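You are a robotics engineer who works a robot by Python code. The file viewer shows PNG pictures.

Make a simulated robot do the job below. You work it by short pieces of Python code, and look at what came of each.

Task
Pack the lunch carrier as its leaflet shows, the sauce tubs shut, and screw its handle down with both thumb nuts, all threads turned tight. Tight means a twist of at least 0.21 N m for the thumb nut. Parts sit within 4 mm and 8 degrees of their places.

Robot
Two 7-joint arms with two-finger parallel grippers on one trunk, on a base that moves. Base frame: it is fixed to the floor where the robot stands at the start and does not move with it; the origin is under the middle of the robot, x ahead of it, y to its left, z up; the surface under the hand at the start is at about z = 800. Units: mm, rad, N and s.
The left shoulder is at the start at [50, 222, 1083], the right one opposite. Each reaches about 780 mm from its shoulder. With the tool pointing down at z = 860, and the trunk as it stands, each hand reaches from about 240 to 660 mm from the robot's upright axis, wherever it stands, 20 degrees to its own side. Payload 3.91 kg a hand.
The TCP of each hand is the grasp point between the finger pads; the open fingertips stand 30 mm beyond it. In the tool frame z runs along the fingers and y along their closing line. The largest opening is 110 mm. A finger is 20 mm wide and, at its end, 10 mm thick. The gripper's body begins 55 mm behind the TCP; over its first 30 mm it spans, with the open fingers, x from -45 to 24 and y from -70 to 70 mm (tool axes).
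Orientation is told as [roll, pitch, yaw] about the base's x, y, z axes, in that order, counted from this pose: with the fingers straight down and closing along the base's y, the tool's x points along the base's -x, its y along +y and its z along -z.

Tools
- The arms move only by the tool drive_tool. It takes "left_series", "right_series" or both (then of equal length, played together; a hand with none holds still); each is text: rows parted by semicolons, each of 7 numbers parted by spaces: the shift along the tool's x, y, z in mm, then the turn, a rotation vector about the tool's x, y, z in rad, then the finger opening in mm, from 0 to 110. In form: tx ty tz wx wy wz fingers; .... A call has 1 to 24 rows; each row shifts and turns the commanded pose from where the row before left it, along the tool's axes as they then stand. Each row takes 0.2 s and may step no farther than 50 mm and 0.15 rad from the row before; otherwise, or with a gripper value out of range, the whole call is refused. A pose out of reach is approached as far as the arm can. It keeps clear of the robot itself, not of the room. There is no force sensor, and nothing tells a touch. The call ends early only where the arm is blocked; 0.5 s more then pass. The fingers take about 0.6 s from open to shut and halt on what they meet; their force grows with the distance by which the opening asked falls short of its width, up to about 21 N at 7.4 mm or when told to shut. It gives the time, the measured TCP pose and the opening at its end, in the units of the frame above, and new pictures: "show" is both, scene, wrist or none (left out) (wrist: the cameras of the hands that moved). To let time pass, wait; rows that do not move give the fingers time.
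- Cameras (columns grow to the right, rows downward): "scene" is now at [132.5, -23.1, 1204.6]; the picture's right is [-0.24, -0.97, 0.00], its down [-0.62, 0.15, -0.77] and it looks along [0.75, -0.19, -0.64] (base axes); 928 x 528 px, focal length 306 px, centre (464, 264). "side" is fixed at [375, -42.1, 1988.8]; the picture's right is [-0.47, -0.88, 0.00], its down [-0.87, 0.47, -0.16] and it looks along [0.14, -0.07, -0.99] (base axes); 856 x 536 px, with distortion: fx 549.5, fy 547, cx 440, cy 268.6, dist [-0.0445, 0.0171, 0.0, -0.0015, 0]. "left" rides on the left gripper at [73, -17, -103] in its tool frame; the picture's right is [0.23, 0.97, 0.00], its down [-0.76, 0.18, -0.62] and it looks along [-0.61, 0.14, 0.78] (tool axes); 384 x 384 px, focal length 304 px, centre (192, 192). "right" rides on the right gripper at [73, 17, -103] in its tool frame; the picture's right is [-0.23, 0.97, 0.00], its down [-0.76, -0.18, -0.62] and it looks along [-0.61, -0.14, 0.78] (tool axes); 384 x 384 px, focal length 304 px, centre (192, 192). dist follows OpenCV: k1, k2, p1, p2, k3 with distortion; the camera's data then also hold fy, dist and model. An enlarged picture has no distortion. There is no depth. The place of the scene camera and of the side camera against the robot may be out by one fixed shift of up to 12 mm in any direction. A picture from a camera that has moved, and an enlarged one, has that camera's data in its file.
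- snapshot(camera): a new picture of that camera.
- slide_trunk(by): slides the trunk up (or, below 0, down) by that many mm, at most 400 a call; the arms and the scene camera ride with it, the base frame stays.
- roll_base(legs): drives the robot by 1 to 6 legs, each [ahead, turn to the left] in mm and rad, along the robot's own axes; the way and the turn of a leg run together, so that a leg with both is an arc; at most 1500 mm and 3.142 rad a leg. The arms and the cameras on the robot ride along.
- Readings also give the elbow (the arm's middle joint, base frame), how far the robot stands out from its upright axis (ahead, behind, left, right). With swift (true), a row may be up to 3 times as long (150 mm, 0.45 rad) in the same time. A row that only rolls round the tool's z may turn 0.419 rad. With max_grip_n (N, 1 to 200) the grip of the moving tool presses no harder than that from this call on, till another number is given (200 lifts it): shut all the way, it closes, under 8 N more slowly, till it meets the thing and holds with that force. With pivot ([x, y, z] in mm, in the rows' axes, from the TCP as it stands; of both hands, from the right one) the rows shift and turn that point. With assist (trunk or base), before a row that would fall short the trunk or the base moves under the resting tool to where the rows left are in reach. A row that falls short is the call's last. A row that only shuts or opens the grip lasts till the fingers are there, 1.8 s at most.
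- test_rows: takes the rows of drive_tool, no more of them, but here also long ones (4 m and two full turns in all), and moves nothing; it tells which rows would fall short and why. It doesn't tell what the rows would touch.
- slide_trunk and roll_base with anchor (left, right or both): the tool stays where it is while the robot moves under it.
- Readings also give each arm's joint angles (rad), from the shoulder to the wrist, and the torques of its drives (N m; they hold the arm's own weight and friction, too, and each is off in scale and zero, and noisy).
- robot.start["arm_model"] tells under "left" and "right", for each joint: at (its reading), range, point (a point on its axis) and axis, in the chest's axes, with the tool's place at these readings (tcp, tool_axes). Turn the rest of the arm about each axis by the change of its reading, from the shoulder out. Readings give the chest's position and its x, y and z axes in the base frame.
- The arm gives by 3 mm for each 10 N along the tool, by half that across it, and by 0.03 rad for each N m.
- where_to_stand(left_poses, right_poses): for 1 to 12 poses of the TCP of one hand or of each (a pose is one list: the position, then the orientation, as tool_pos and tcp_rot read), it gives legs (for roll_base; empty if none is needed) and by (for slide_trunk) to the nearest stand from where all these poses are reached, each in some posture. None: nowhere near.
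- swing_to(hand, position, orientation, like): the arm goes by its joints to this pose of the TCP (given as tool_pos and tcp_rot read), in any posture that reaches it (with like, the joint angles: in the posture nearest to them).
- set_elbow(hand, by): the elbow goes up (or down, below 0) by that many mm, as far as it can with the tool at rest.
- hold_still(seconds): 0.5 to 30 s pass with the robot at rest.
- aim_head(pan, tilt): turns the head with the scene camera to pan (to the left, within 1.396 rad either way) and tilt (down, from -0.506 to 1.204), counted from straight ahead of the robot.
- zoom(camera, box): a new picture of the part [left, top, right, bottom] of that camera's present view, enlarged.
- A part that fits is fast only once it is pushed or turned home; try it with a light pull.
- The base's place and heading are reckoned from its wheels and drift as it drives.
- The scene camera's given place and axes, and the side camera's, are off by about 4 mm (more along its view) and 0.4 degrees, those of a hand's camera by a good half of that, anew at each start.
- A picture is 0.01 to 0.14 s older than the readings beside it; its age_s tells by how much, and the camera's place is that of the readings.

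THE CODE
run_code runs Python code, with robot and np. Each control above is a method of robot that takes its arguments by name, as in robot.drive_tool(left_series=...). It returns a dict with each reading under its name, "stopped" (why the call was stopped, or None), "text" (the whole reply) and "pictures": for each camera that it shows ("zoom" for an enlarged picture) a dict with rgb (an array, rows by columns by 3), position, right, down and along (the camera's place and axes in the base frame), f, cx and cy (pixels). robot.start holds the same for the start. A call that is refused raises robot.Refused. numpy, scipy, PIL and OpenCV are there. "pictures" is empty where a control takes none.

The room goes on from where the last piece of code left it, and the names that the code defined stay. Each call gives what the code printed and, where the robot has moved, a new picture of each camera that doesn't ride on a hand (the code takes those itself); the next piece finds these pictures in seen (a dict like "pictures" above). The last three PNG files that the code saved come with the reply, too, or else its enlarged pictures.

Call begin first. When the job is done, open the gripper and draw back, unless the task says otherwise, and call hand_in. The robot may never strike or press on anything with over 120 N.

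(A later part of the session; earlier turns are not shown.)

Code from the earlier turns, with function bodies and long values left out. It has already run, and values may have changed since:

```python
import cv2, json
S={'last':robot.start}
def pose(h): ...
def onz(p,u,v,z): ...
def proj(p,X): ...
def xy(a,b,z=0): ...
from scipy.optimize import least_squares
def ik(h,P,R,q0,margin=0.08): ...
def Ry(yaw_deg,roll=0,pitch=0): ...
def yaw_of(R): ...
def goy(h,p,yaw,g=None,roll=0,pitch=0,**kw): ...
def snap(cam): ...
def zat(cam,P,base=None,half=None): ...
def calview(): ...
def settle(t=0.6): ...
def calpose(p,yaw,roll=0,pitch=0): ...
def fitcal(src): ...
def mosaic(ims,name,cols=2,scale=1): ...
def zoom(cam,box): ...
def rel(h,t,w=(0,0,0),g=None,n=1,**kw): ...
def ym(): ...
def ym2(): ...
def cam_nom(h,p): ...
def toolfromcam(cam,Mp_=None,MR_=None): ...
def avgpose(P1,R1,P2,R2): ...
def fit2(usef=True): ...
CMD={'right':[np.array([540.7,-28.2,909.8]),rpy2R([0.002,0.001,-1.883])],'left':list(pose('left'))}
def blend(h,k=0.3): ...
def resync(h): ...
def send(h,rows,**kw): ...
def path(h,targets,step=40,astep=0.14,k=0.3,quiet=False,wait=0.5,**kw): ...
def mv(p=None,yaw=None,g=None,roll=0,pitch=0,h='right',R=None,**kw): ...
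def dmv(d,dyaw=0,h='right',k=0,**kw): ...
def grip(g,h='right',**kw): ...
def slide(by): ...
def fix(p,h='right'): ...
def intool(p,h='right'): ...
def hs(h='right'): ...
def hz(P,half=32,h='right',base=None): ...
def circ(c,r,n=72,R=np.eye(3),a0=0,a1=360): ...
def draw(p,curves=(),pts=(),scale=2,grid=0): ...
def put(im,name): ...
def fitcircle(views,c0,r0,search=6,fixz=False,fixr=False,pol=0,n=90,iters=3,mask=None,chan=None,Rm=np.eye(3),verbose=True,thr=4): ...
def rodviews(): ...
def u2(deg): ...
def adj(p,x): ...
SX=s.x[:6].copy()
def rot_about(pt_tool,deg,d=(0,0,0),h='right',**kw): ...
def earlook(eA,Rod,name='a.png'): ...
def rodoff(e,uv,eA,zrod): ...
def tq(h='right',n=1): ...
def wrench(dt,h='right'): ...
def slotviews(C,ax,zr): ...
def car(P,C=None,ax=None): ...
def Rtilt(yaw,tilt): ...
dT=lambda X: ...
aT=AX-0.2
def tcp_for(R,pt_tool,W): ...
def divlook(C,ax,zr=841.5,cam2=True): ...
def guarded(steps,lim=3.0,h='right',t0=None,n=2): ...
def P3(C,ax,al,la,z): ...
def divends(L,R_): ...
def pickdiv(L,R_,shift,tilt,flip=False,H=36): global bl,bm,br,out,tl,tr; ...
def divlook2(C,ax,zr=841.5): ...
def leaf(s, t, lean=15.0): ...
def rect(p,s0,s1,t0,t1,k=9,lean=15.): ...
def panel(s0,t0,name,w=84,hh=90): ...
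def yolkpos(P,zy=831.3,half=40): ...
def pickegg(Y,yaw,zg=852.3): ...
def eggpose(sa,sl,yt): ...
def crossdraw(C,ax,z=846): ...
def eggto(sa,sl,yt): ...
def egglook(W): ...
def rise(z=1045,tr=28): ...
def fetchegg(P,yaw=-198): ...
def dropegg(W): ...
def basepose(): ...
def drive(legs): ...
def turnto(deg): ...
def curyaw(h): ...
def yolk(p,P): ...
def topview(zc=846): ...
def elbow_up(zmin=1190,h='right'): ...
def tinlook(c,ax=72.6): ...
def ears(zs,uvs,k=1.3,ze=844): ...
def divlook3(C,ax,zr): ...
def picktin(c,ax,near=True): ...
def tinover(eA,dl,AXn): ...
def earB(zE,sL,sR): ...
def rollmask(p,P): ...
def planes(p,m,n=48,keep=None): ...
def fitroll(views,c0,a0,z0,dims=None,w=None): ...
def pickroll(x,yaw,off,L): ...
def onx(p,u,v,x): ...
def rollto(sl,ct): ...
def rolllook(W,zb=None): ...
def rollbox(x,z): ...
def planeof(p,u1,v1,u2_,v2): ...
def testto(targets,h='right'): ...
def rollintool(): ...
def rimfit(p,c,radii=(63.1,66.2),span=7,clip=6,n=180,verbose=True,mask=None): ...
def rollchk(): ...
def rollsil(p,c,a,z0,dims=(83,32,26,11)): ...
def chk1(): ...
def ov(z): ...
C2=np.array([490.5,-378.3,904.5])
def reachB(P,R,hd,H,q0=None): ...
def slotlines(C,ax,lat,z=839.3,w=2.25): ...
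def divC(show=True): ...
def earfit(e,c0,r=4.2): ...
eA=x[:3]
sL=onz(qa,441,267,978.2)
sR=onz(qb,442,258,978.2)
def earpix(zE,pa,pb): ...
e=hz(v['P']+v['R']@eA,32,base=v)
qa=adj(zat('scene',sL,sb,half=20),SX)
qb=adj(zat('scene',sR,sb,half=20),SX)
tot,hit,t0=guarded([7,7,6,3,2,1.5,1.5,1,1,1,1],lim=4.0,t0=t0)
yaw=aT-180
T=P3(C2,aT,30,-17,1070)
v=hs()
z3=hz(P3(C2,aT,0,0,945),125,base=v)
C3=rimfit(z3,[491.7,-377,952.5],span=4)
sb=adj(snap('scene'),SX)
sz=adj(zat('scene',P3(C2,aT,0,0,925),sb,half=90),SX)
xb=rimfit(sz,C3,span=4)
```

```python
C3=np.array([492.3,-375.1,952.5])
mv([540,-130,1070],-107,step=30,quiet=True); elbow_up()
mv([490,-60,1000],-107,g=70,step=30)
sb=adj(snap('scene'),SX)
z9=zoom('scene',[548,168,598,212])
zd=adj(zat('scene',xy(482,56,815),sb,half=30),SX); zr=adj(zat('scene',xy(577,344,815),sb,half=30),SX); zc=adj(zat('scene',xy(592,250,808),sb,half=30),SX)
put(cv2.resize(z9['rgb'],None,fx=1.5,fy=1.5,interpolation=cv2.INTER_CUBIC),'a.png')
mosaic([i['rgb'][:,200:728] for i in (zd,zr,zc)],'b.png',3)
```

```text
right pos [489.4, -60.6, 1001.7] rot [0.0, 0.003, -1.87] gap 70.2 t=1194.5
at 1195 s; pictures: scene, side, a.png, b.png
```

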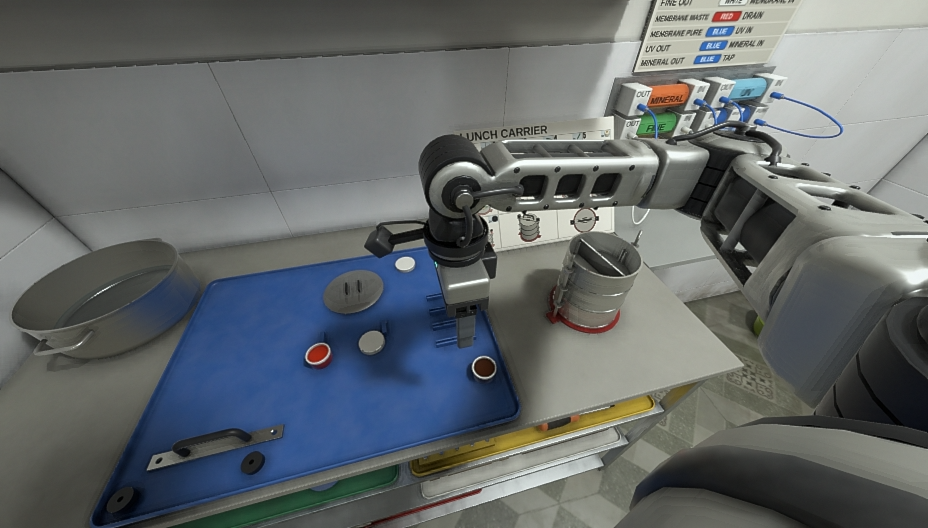

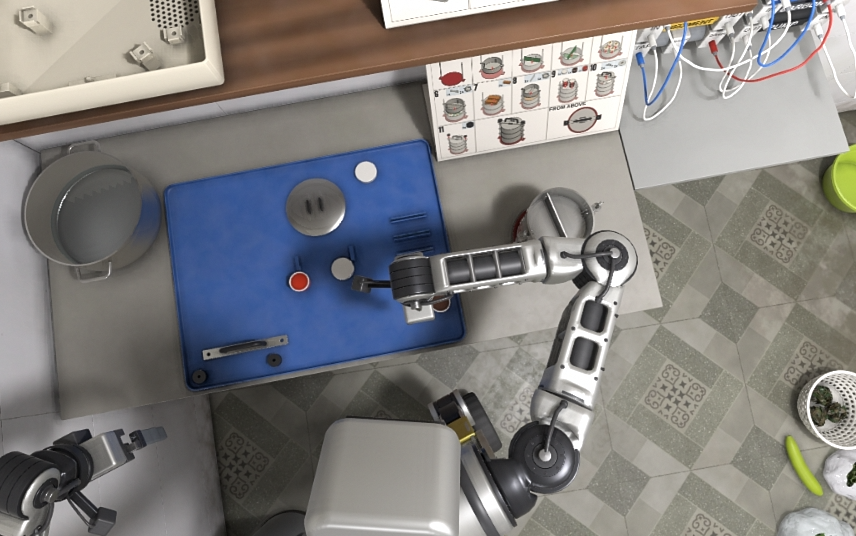

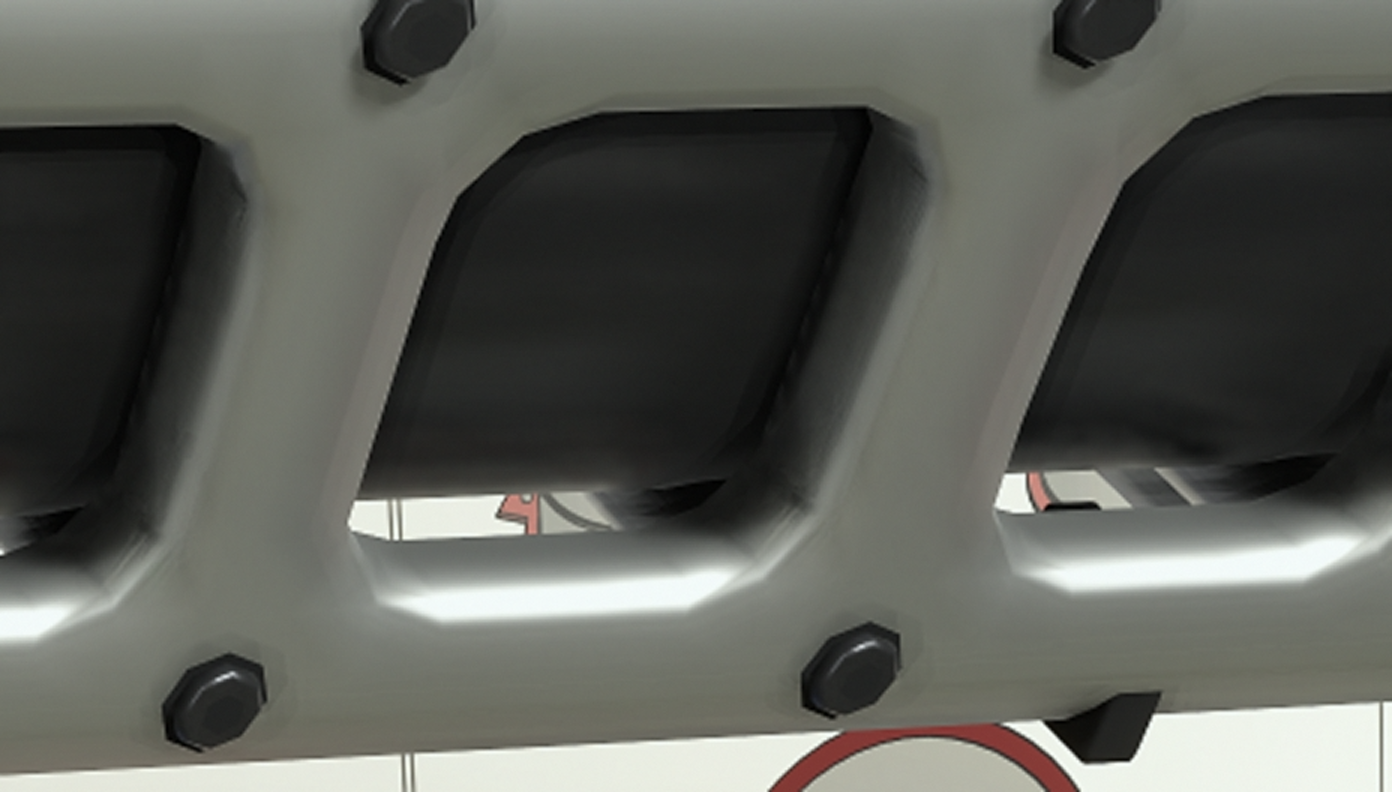

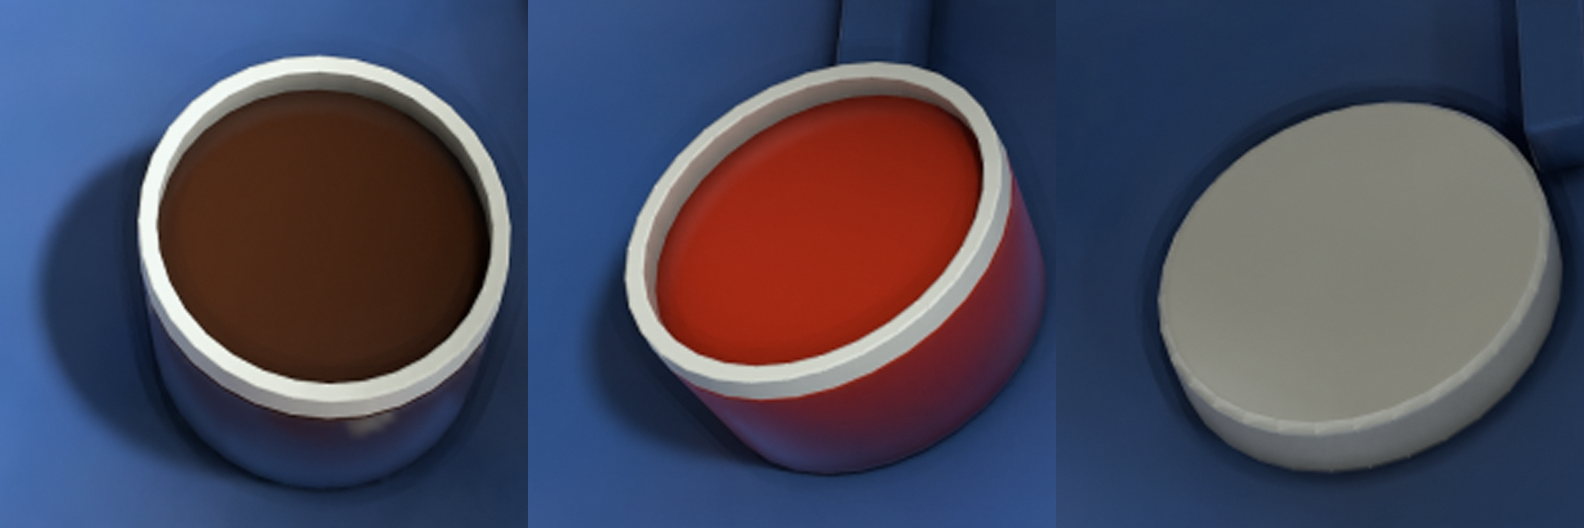

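```python
z9=zoom('side',[535,65,605,109])
put(cv2.resize(z9['rgb'],None,fx=1.5,fy=1.5,interpolation=cv2.INTER_CUBIC),'a.png')
Td=xy(482,56,828)
mv([Td[0]+2,Td[1]+8,930],-107,step=25)
v=hs(); zz=hz(Td,45,base=v)
xd=fitcircle([zz],Td,19.5,search=25,fixz=True,pol=-1,iters=4)
sb=adj(snap('scene'),SX); zd=adj(zat('scene',xy(482,56,815),sb,half=30),SX)
mosaic([draw(zz,[circ(xd[:3],xd[3])],scale=1.375),draw(zd,[circ(xd[:3],xd[3])],scale=1)[:,200:728]],'b.png')
print(S['last']['right_elbow'])
```

```text
right pos [477.4, -88.6, 929.4] rot [0.0, 0.003, -1.87] gap 70.2 t=1196.3
circle [472.24, -98.12, 828.0, 18.54] n [74] med res 0.85
[349.6, -346.3, 1145.0]
at 1196 s; pictures: scene, side, a.png, b.png
```

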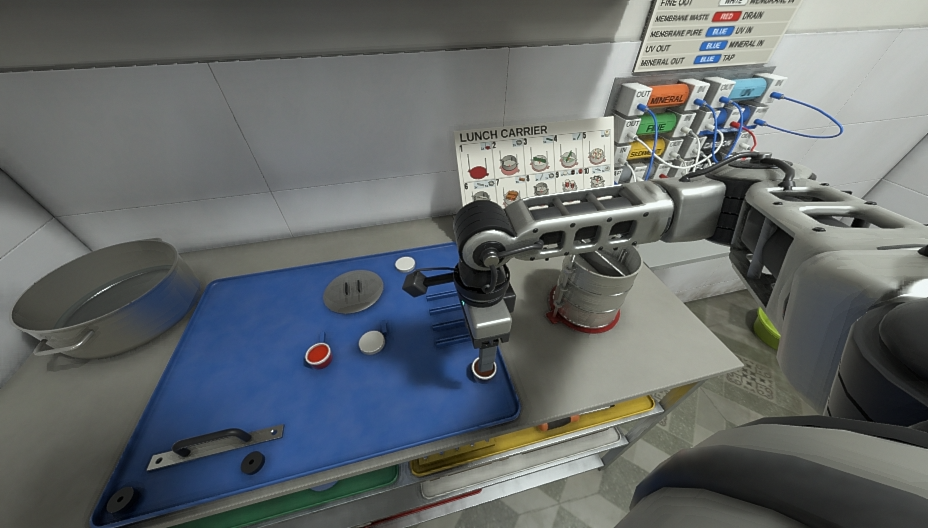

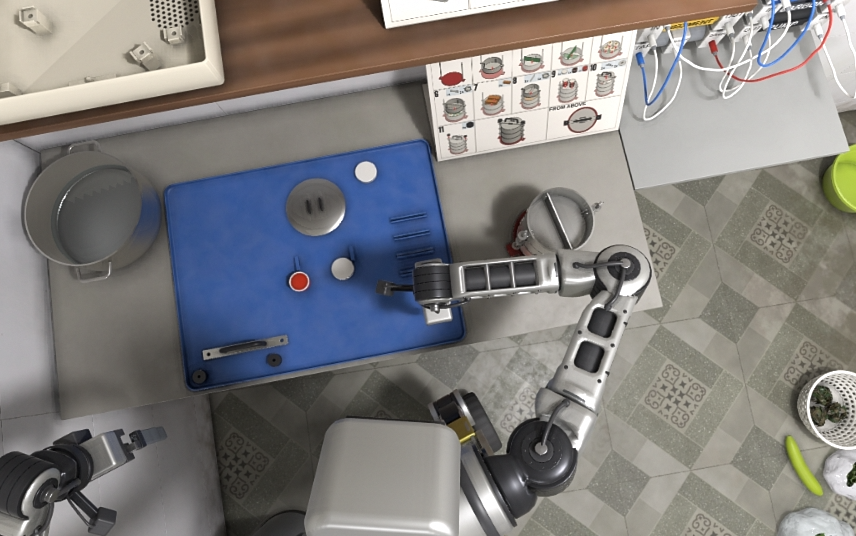

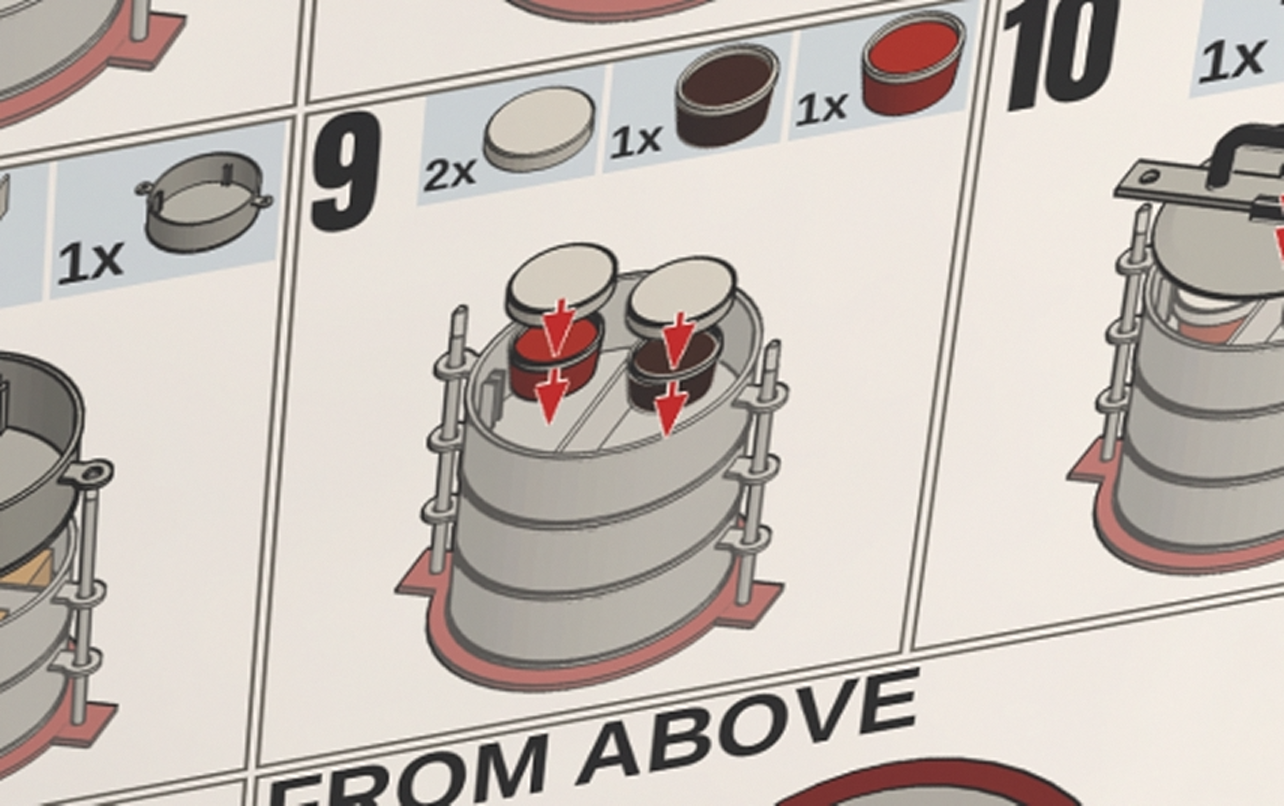

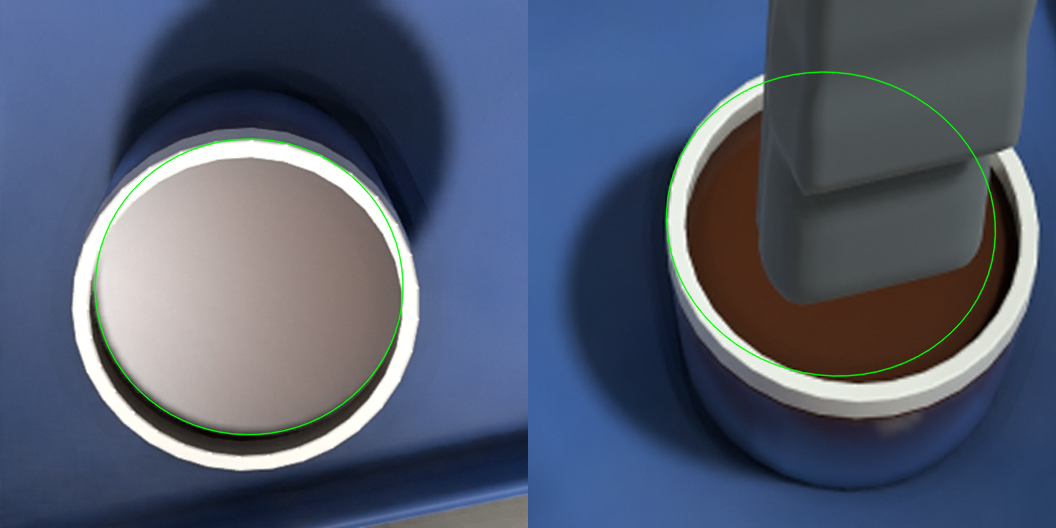

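```python
ims=[zoom('side',b)['rgb'] for b in ([425,85,495,129],[500,72,570,116],[570,58,640,102],[480,108,550,152])]
mosaic(ims,'a.png',2)
xd=rimfit(zz,[471.5,-100,828],radii=(18.4,20.6),span=4)
xo=fitcircle([zz],xd,20.7,search=3,fixz=True,pol=-1); xi=fitcircle([zz],xd,18.4,search=3,fixz=True,pol=1)
put(draw(zz,[circ(xo[:3],xo[3]),circ(xi[:3],xi[3])],scale=1.5),'b.png')
```

```text
rim [471.6, -98.8, 828.0] score 240.0
circle [471.42, -98.78, 828.0, 20.73] n [40] med res 0.3
circle [471.4, -98.63, 828.0, 18.56] n [38] med res 0.3
at 1196 s; pictures: a.png, b.png
```

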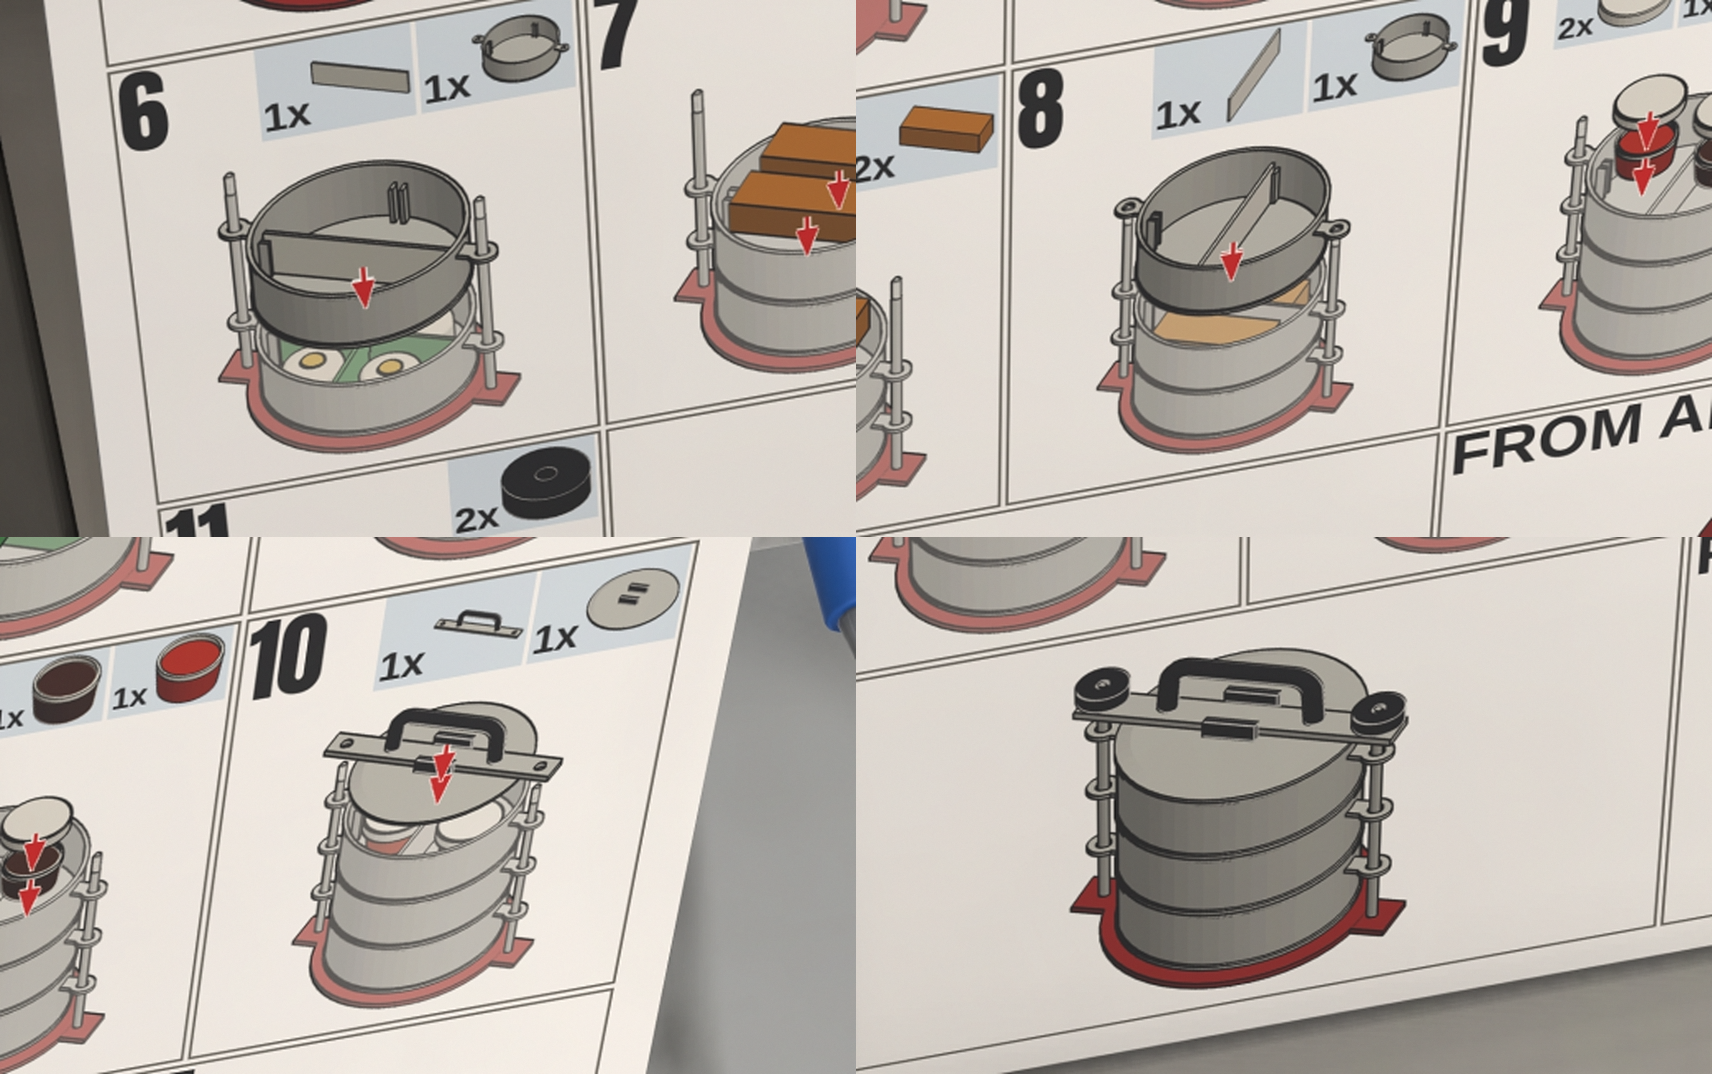

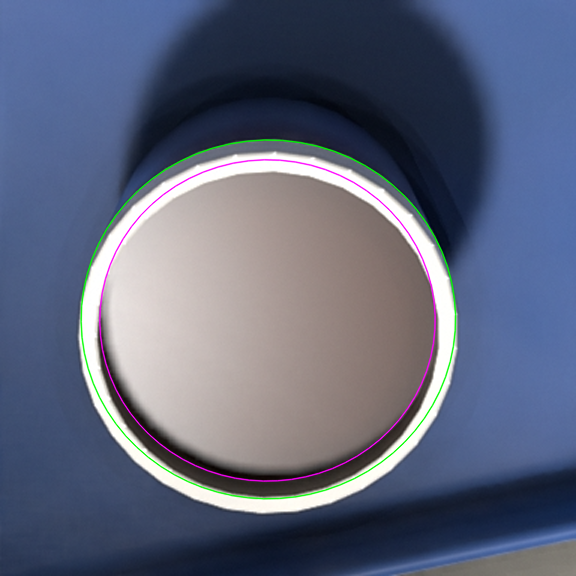

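```python
def thr(p,lo,hi,chan='min'):
    q=dict(p); a=p['rgb'].astype(np.float32); g=a.min(2) if chan=='min' else a[...,0]
    m=np.clip((g-lo)/(hi-lo),0,1)*200; q['rgb']=np.dstack([m]*3); return q
za=zz
mv([Td[0]+25,Td[1]+60,905],-107,step=25)
zb=hz(Td,45)
c0=onz(za,268/1.5,333/1.5,828)
xo=fitcircle([thr(za,200,250)],c0,20.8,search=6,fixz=True,pol=-1)
sb=adj(snap('scene'),SX); zd=adj(zat('scene',xy(482,56,815),sb,half=30),SX)
mosaic([draw(za,[circ(xo[:3],xo[3])],scale=1.375),draw(zb,[circ(xo[:3],xo[3])],scale=1.375),draw(zd,[circ(xo[:3],xo[3])],scale=1)[:,200:728]],'a.png',3)
```

```text
right pos [499.6, -35.9, 907.3] rot [-0.001, 0.004, -1.868] gap 70.2 t=1197.8
circle [470.52, -100.15, 828.0, 20.84] n [90] med res 0.23
at 1198 s; pictures: scene, side, a.png
```

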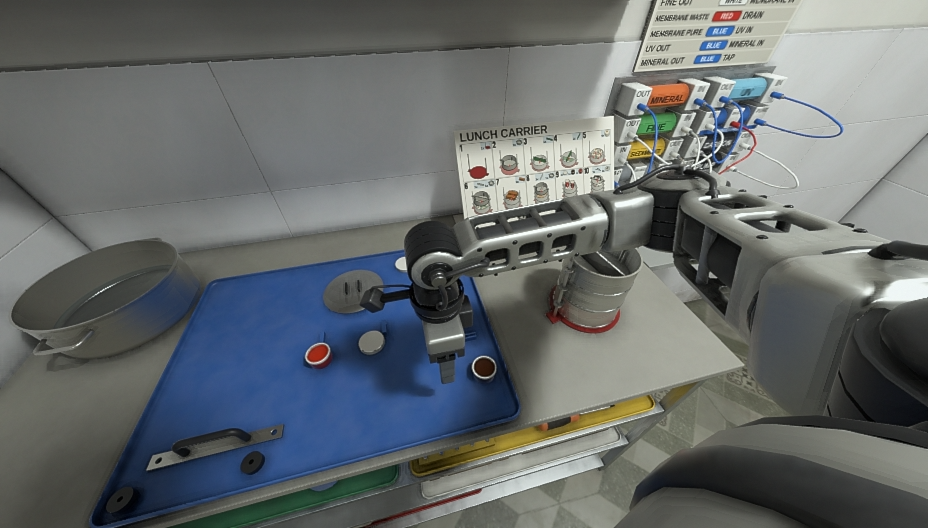

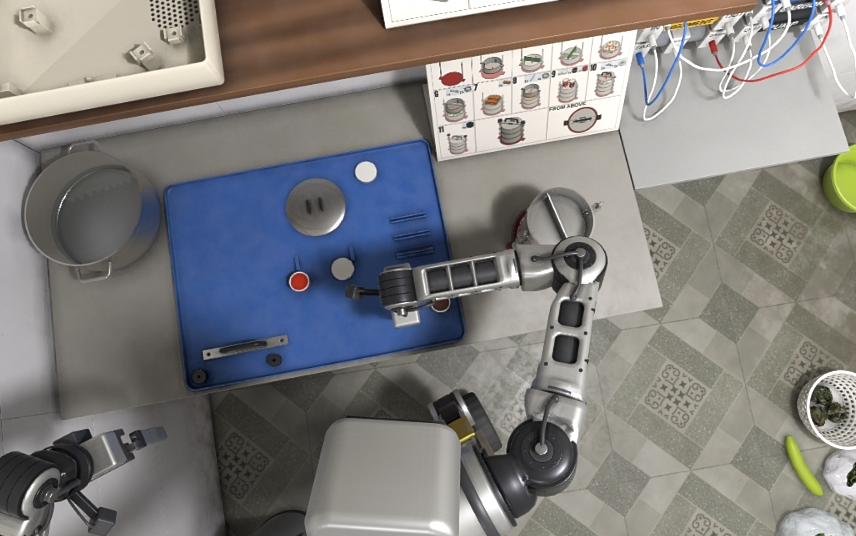

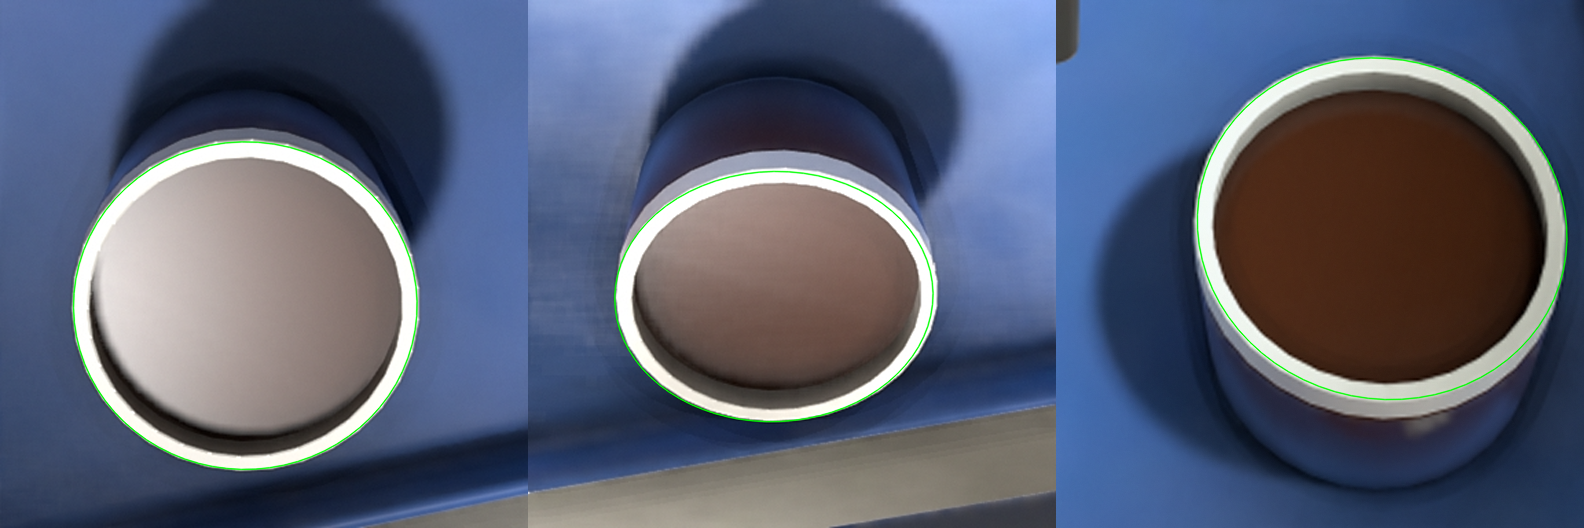

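```python
TD=xo[:3].copy()
K1=xy(592,250,812)
mv([K1[0]+8,K1[1]+15,905],-107,step=30)
za=hz(K1,60)
mv([K1[0]+20,K1[1]+55,885],-107,step=30)
zb=hz(K1,60)
sb=adj(snap('scene'),SX); zd=adj(zat('scene',K1,sb,half=30),SX)
mosaic([draw(za,[circ(K1,23)],scale=1.375),draw(zb,[circ(K1,23)],scale=1.375),draw(zd,[circ(K1,23)],scale=1)[:,200:728]],'a.png',3)
```

```text
right pos [644.3, 69.5, 908.0] rot [0.002, -0.001, -1.868] gap 70.2 t=1200.2
right pos [659.0, 110.5, 885.0] rot [0.002, -0.001, -1.868] gap 70.2 t=1201.6
at 1202 s; pictures: scene, side, a.png
```

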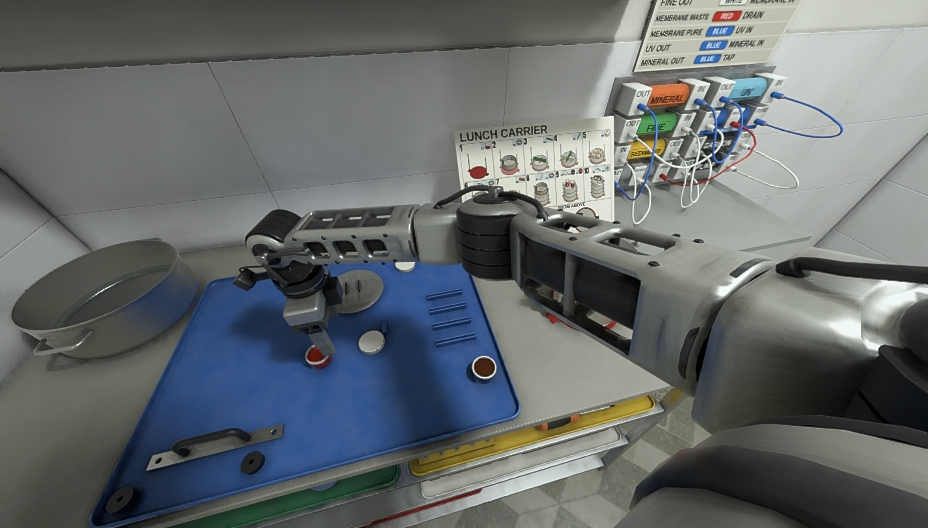

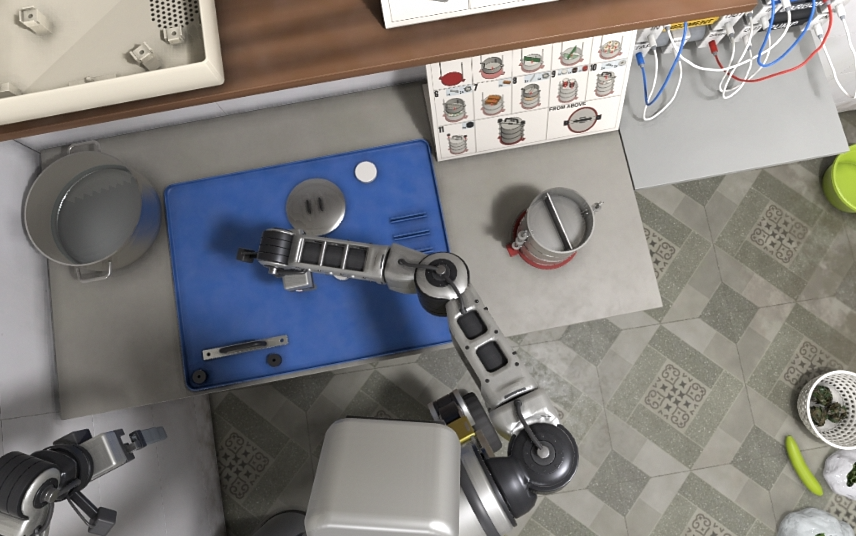

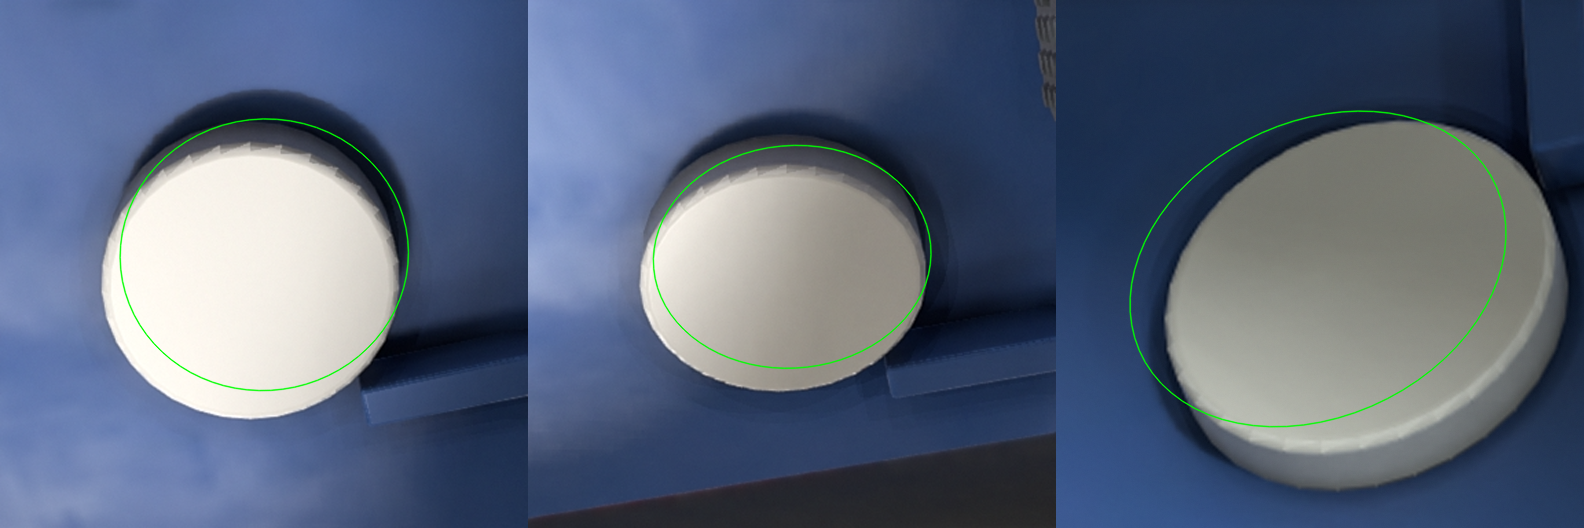

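```python
def whitemask(p,P,k=0.72):
    a=cv2.GaussianBlur(p['rgb'].astype(np.float32),(0,0),0.8); m=(a[...,0]>k*a[...,2])&(a[...,0]>35)
    m=cv2.morphologyEx(m.astype(np.uint8),cv2.MORPH_OPEN,np.ones((3,3),np.uint8))
    n,lab,st,cen=cv2.connectedComponentsWithStats(m); u,v=proj(p,P)[0].astype(int)
    return (lab==lab[v,u]).astype(np.uint8)
def fitcyl(views,c0,r0,zb,zt,maskf=whitemask,fixh=False,fixr=False,ch=0.8,keep=None):
    PL=[planes(p,maskf(p,[c0[0],c0[1],zt]),keep=keep) for p in views]
    def f(x):
        res=[]
        for N,o in PL:
            nh=np.hypot(N[:,0],N[:,1]); b=(np.array([x[0],x[1],0])-o)@N.T
            s=np.max([b+N[:,2]*zb+nh*x[2],b+N[:,2]*(x[3]-ch)+nh*x[2],b+N[:,2]*x[3]+nh*(x[2]-ch)],0); res+=list(s)
        return np.r_[res,(x[3]-zt)*(30 if fixh else 0.02),(x[2]-r0)*(30 if fixr else 0.02)]
    s=least_squares(f,[c0[0],c0[1],r0,zt],loss='cauchy',f_scale=0.25); print('cyl',np.round(s.x,2).tolist(),'res',np.round(np.median(np.abs(s.fun)),2)); return s.x
for vs in ([za],[zb],[zd],[za,zb]): xk=fitcyl(vs,K1+[-3,-4,0],23.4,802,812)
mosaic([draw(p_,[circ([xk[0],xk[1],xk[3]],xk[2]),circ([xk[0],xk[1],802],xk[2])],scale=s_) for p_,s_ in ((za,1.375),(zb,1.375))],'a.png',2)
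print('rib',[car(onz(za,u/1.375,v/1.375,807),np.array([xk[0],xk[1],0]),72) for u,v in ((363,392),(368,422),(525,365))])
```

```text
cyl [635.51, 51.1, 24.64, 810.65] res 0.07
cyl [636.04, 50.43, 24.64, 810.95] res 0.05
cyl [635.92, 51.05, 23.93, 812.02] res 0.03
cyl [635.64, 51.13, 24.58, 811.08] res 0.17
rib [array([-24.3,  15.1, 807. ]), array([-30.5,  15. , 807. ]), array([-25. ,  43.2, 807. ])]
at 1202 s; pictures: a.png
```

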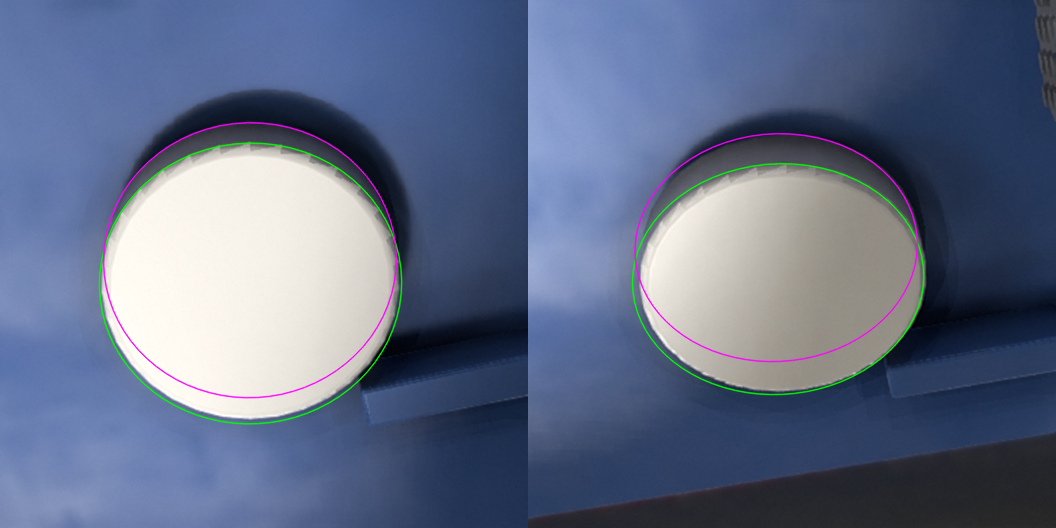

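```python
K1=np.array([635.7,51.0,811.5])
def capin(K,yaw):
    mv([K[0],K[1],880],yaw,g=62,step=20,quiet=True)
    v=hs(); zz=hz(K,70,base=v); x=fitcyl([zz],K,24.55,802,811.1,fixh=True); d=np.array([x[0],x[1],0])-v['P']*[1,1,0]; print('off',d)
    dmv(0.8*d+[0,0,850-v['P'][2]],step=12)
    v=hs(); zz=hz(K,80,base=v); x=fitcyl([zz],K,24.55,802,811.1,fixh=True); c=zz['R'].T@(np.array([x[0],x[1],811.5])-zz['P']); print('cap in tool',c)
    return c
c=capin(K1,-107)
z0=pose('right')[0][2]
tot,hit,t0=guarded([z0-838,1.5,1.5],lim=3.0)
v=hs(); sz=adj(zat('scene',K1,half=30),SX)
mosaic([draw(v,scale=1.375),sz['rgb'][:,200:728]],'a.png')
```

```text
cyl [635.69, 51.38, 24.39, 811.1] res 0.08
off [-0.5  0.3  0. ]
right pos [637.6, 50.3, 849.4] rot [0.002, -0.001, -1.868] gap 62.2 t=1204.6
cyl [635.71, 50.33, 24.49, 811.1] res 0.06
cap in tool [ 0.4 -1.6 38.4]
  down 11.4 z 839.2 F [ 0.1  0.5 -0.2]
  down 12.9 z 838.1 F [ 0.1 -0.4  0.1]
  down 14.4 z 836.2 F [ 0.7  0.5 -0.8]
at 1211 s; pictures: scene, side, a.png
```

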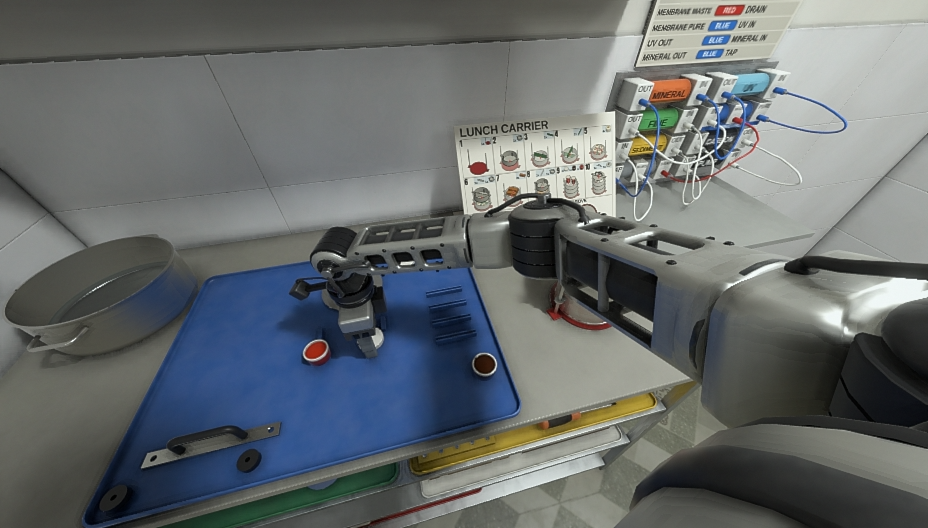

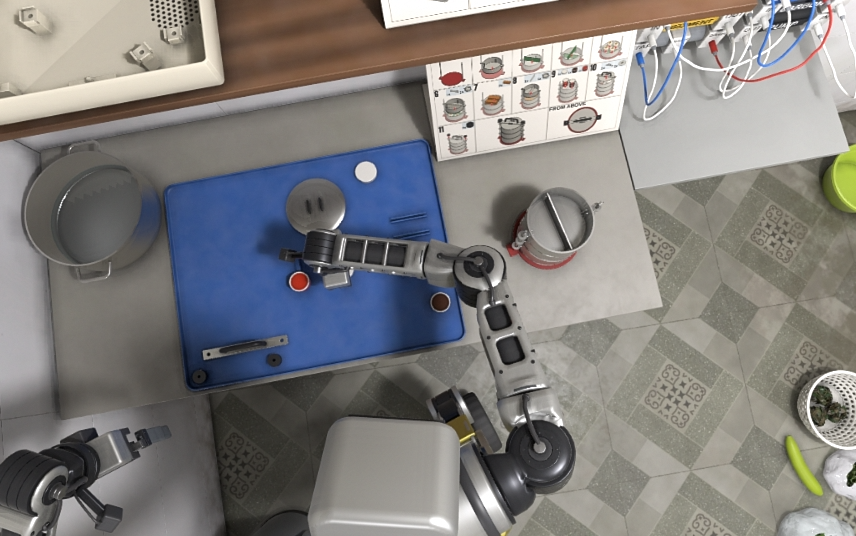

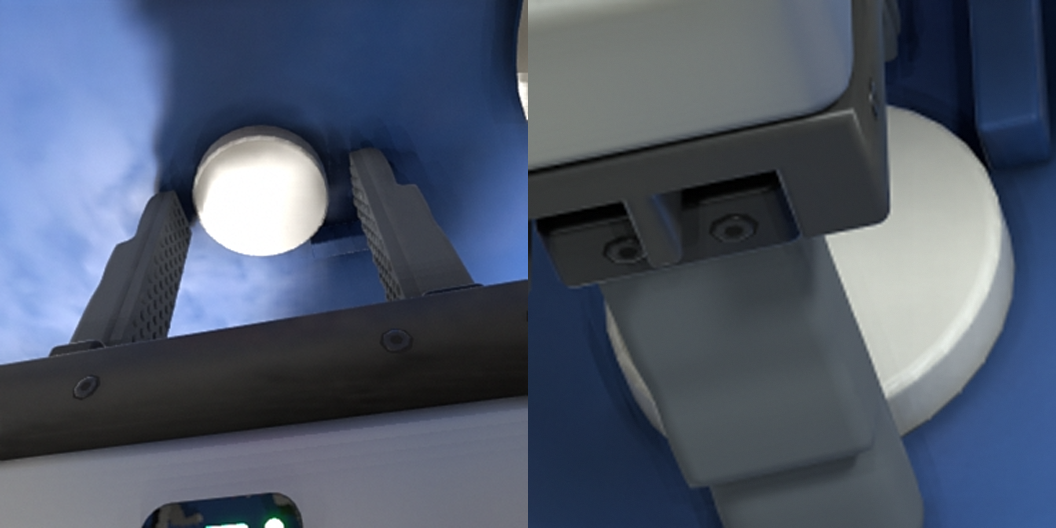

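```python
tot,hit,t0=guarded([1.5],lim=3.0,t0=t0)
zg=np.mean([pose('right')[0][2]]); 
grip(52,max_grip_n=14); grip(0)
v=hs(); zg=(zg+v['P'][2])/2; print('grip z',zg,v['P'])
slide(16)
v=hs(); zz=intool(hz(v['P']+v['R']@np.array([0,0,27]),60,base=v))
capz=zg-811.3
def capmask(p,P): return whitemask(p,P,0.8)
# top face of the cap in the tool frame
xt=fitcircle([zz],[0,0,capz+0.8],23.9,search=8,fixz=True,mask=lambda vi,t,uv:(np.abs(t-180)<55))
put(draw(zz,[circ([0,0,capz+0.8],23.9),circ([0,0,capz+9.3],23.9)],scale=2.2),'a.png'); print(capz)
```

```text
down 1.5 z 834.1 F [ 0.1 -0.2  0.2]
gap 51.7
gap 46.9
grip z 834.228572482227 [637.3  50.4 834.4]
circle [0.46, -0.18, 23.73, 24.29] n [27] med res 0.14
22.928572482227082
at 1217 s; pictures: scene, side, a.png
```

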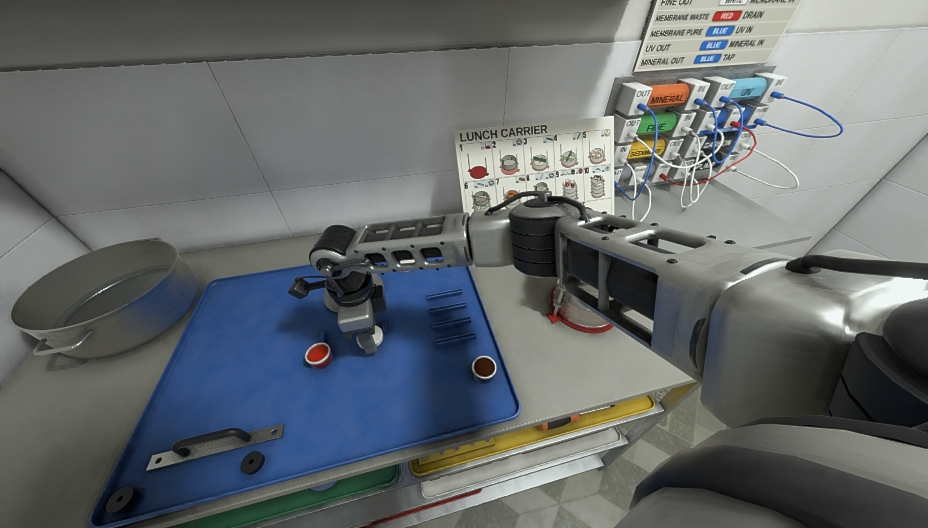

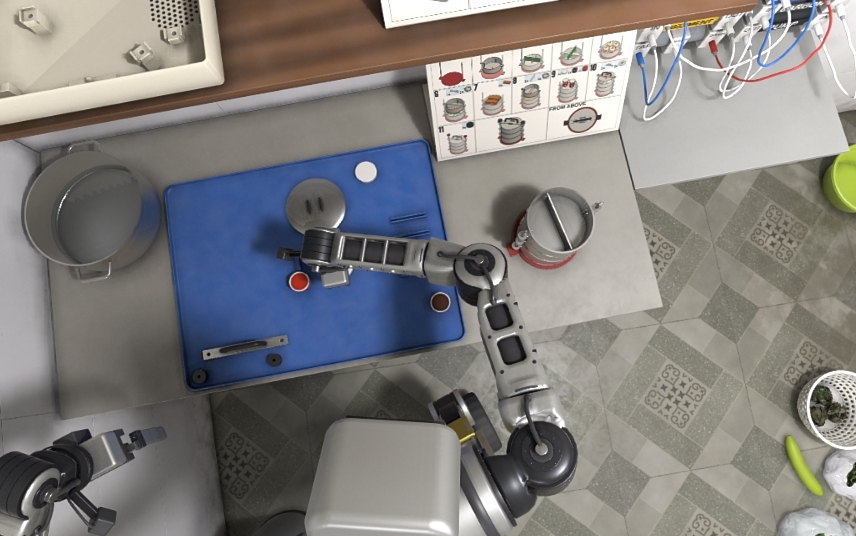

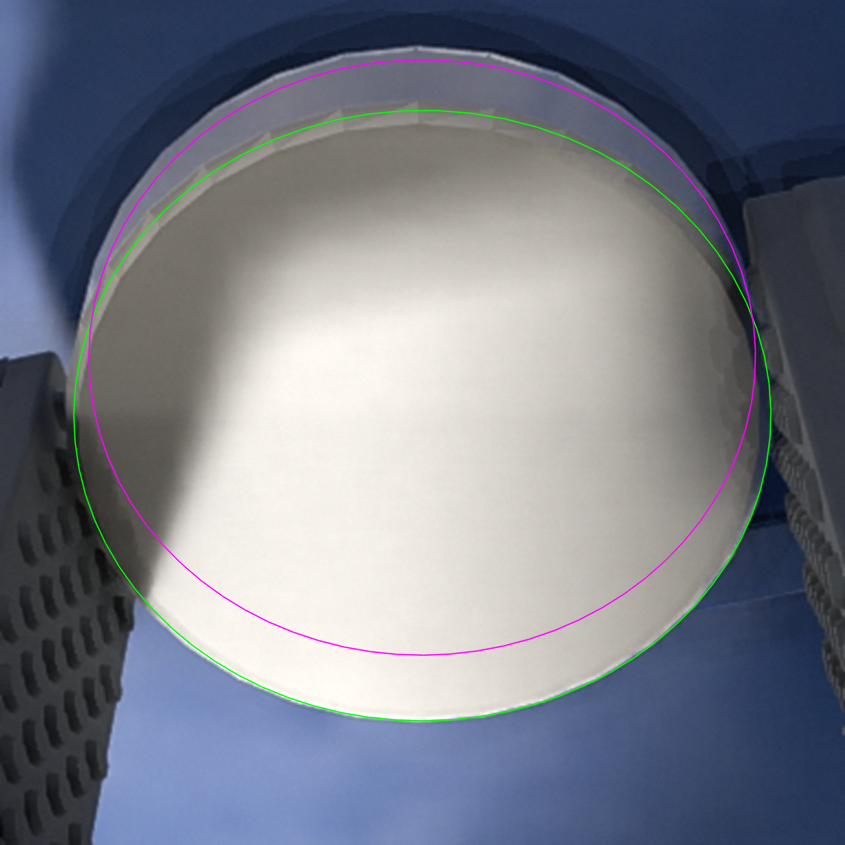

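```python
cp=np.array([0.45,-0.15,capz+9.3])
p=CMD['right'][0]; mv([p[0],p[1],910],step=25,quiet=True)
T=tcp_for(Ry(-107),cp,[TD[0],TD[1],828+45]); mv(T,-107,step=30); elbow_up(1170)
def tubchk(TT,name='a.png'):
    v=hs(); zz=hz(TT,70,base=v)
    # the rim's edge that shows past the cap, on the camera's side
    capuv=proj(zz,zz['P']+circ(cp,24.9)@zz['R'].T).astype(np.float32); cap2=proj(zz,zz['P']+circ(cp-[0,0,8.5],24.9)@zz['R'].T).astype(np.float32); hull=cv2.convexHull(np.r_[capuv,cap2])
    mk=lambda vi,t,uv:np.array([cv2.pointPolygonTest(hull,(float(a),float(b)),True)<-5 for a,b in uv])
    mk2=lambda uv:mk(0,0,uv)
    W=zz['P']+zz['R']@cp
    return zz,mk,W
zz,mk,W=tubchk(TD)
put(draw(zz,[circ(TD,20.85),circ(TD,18.5),circ([W[0],W[1],828],20.85)],scale=2.2),'a.png'); print(W,TD)
```

```text
right pos [470.3, -99.3, 903.7] rot [0.002, -0.001, -1.868] gap 46.9 t=1220.7
elbow [348.0, -347.6, 1168.8] None
[471.9 -98.2 872.7] [ 470.5 -100.1  828. ]
at 1222 s; pictures: scene, side, a.png
```

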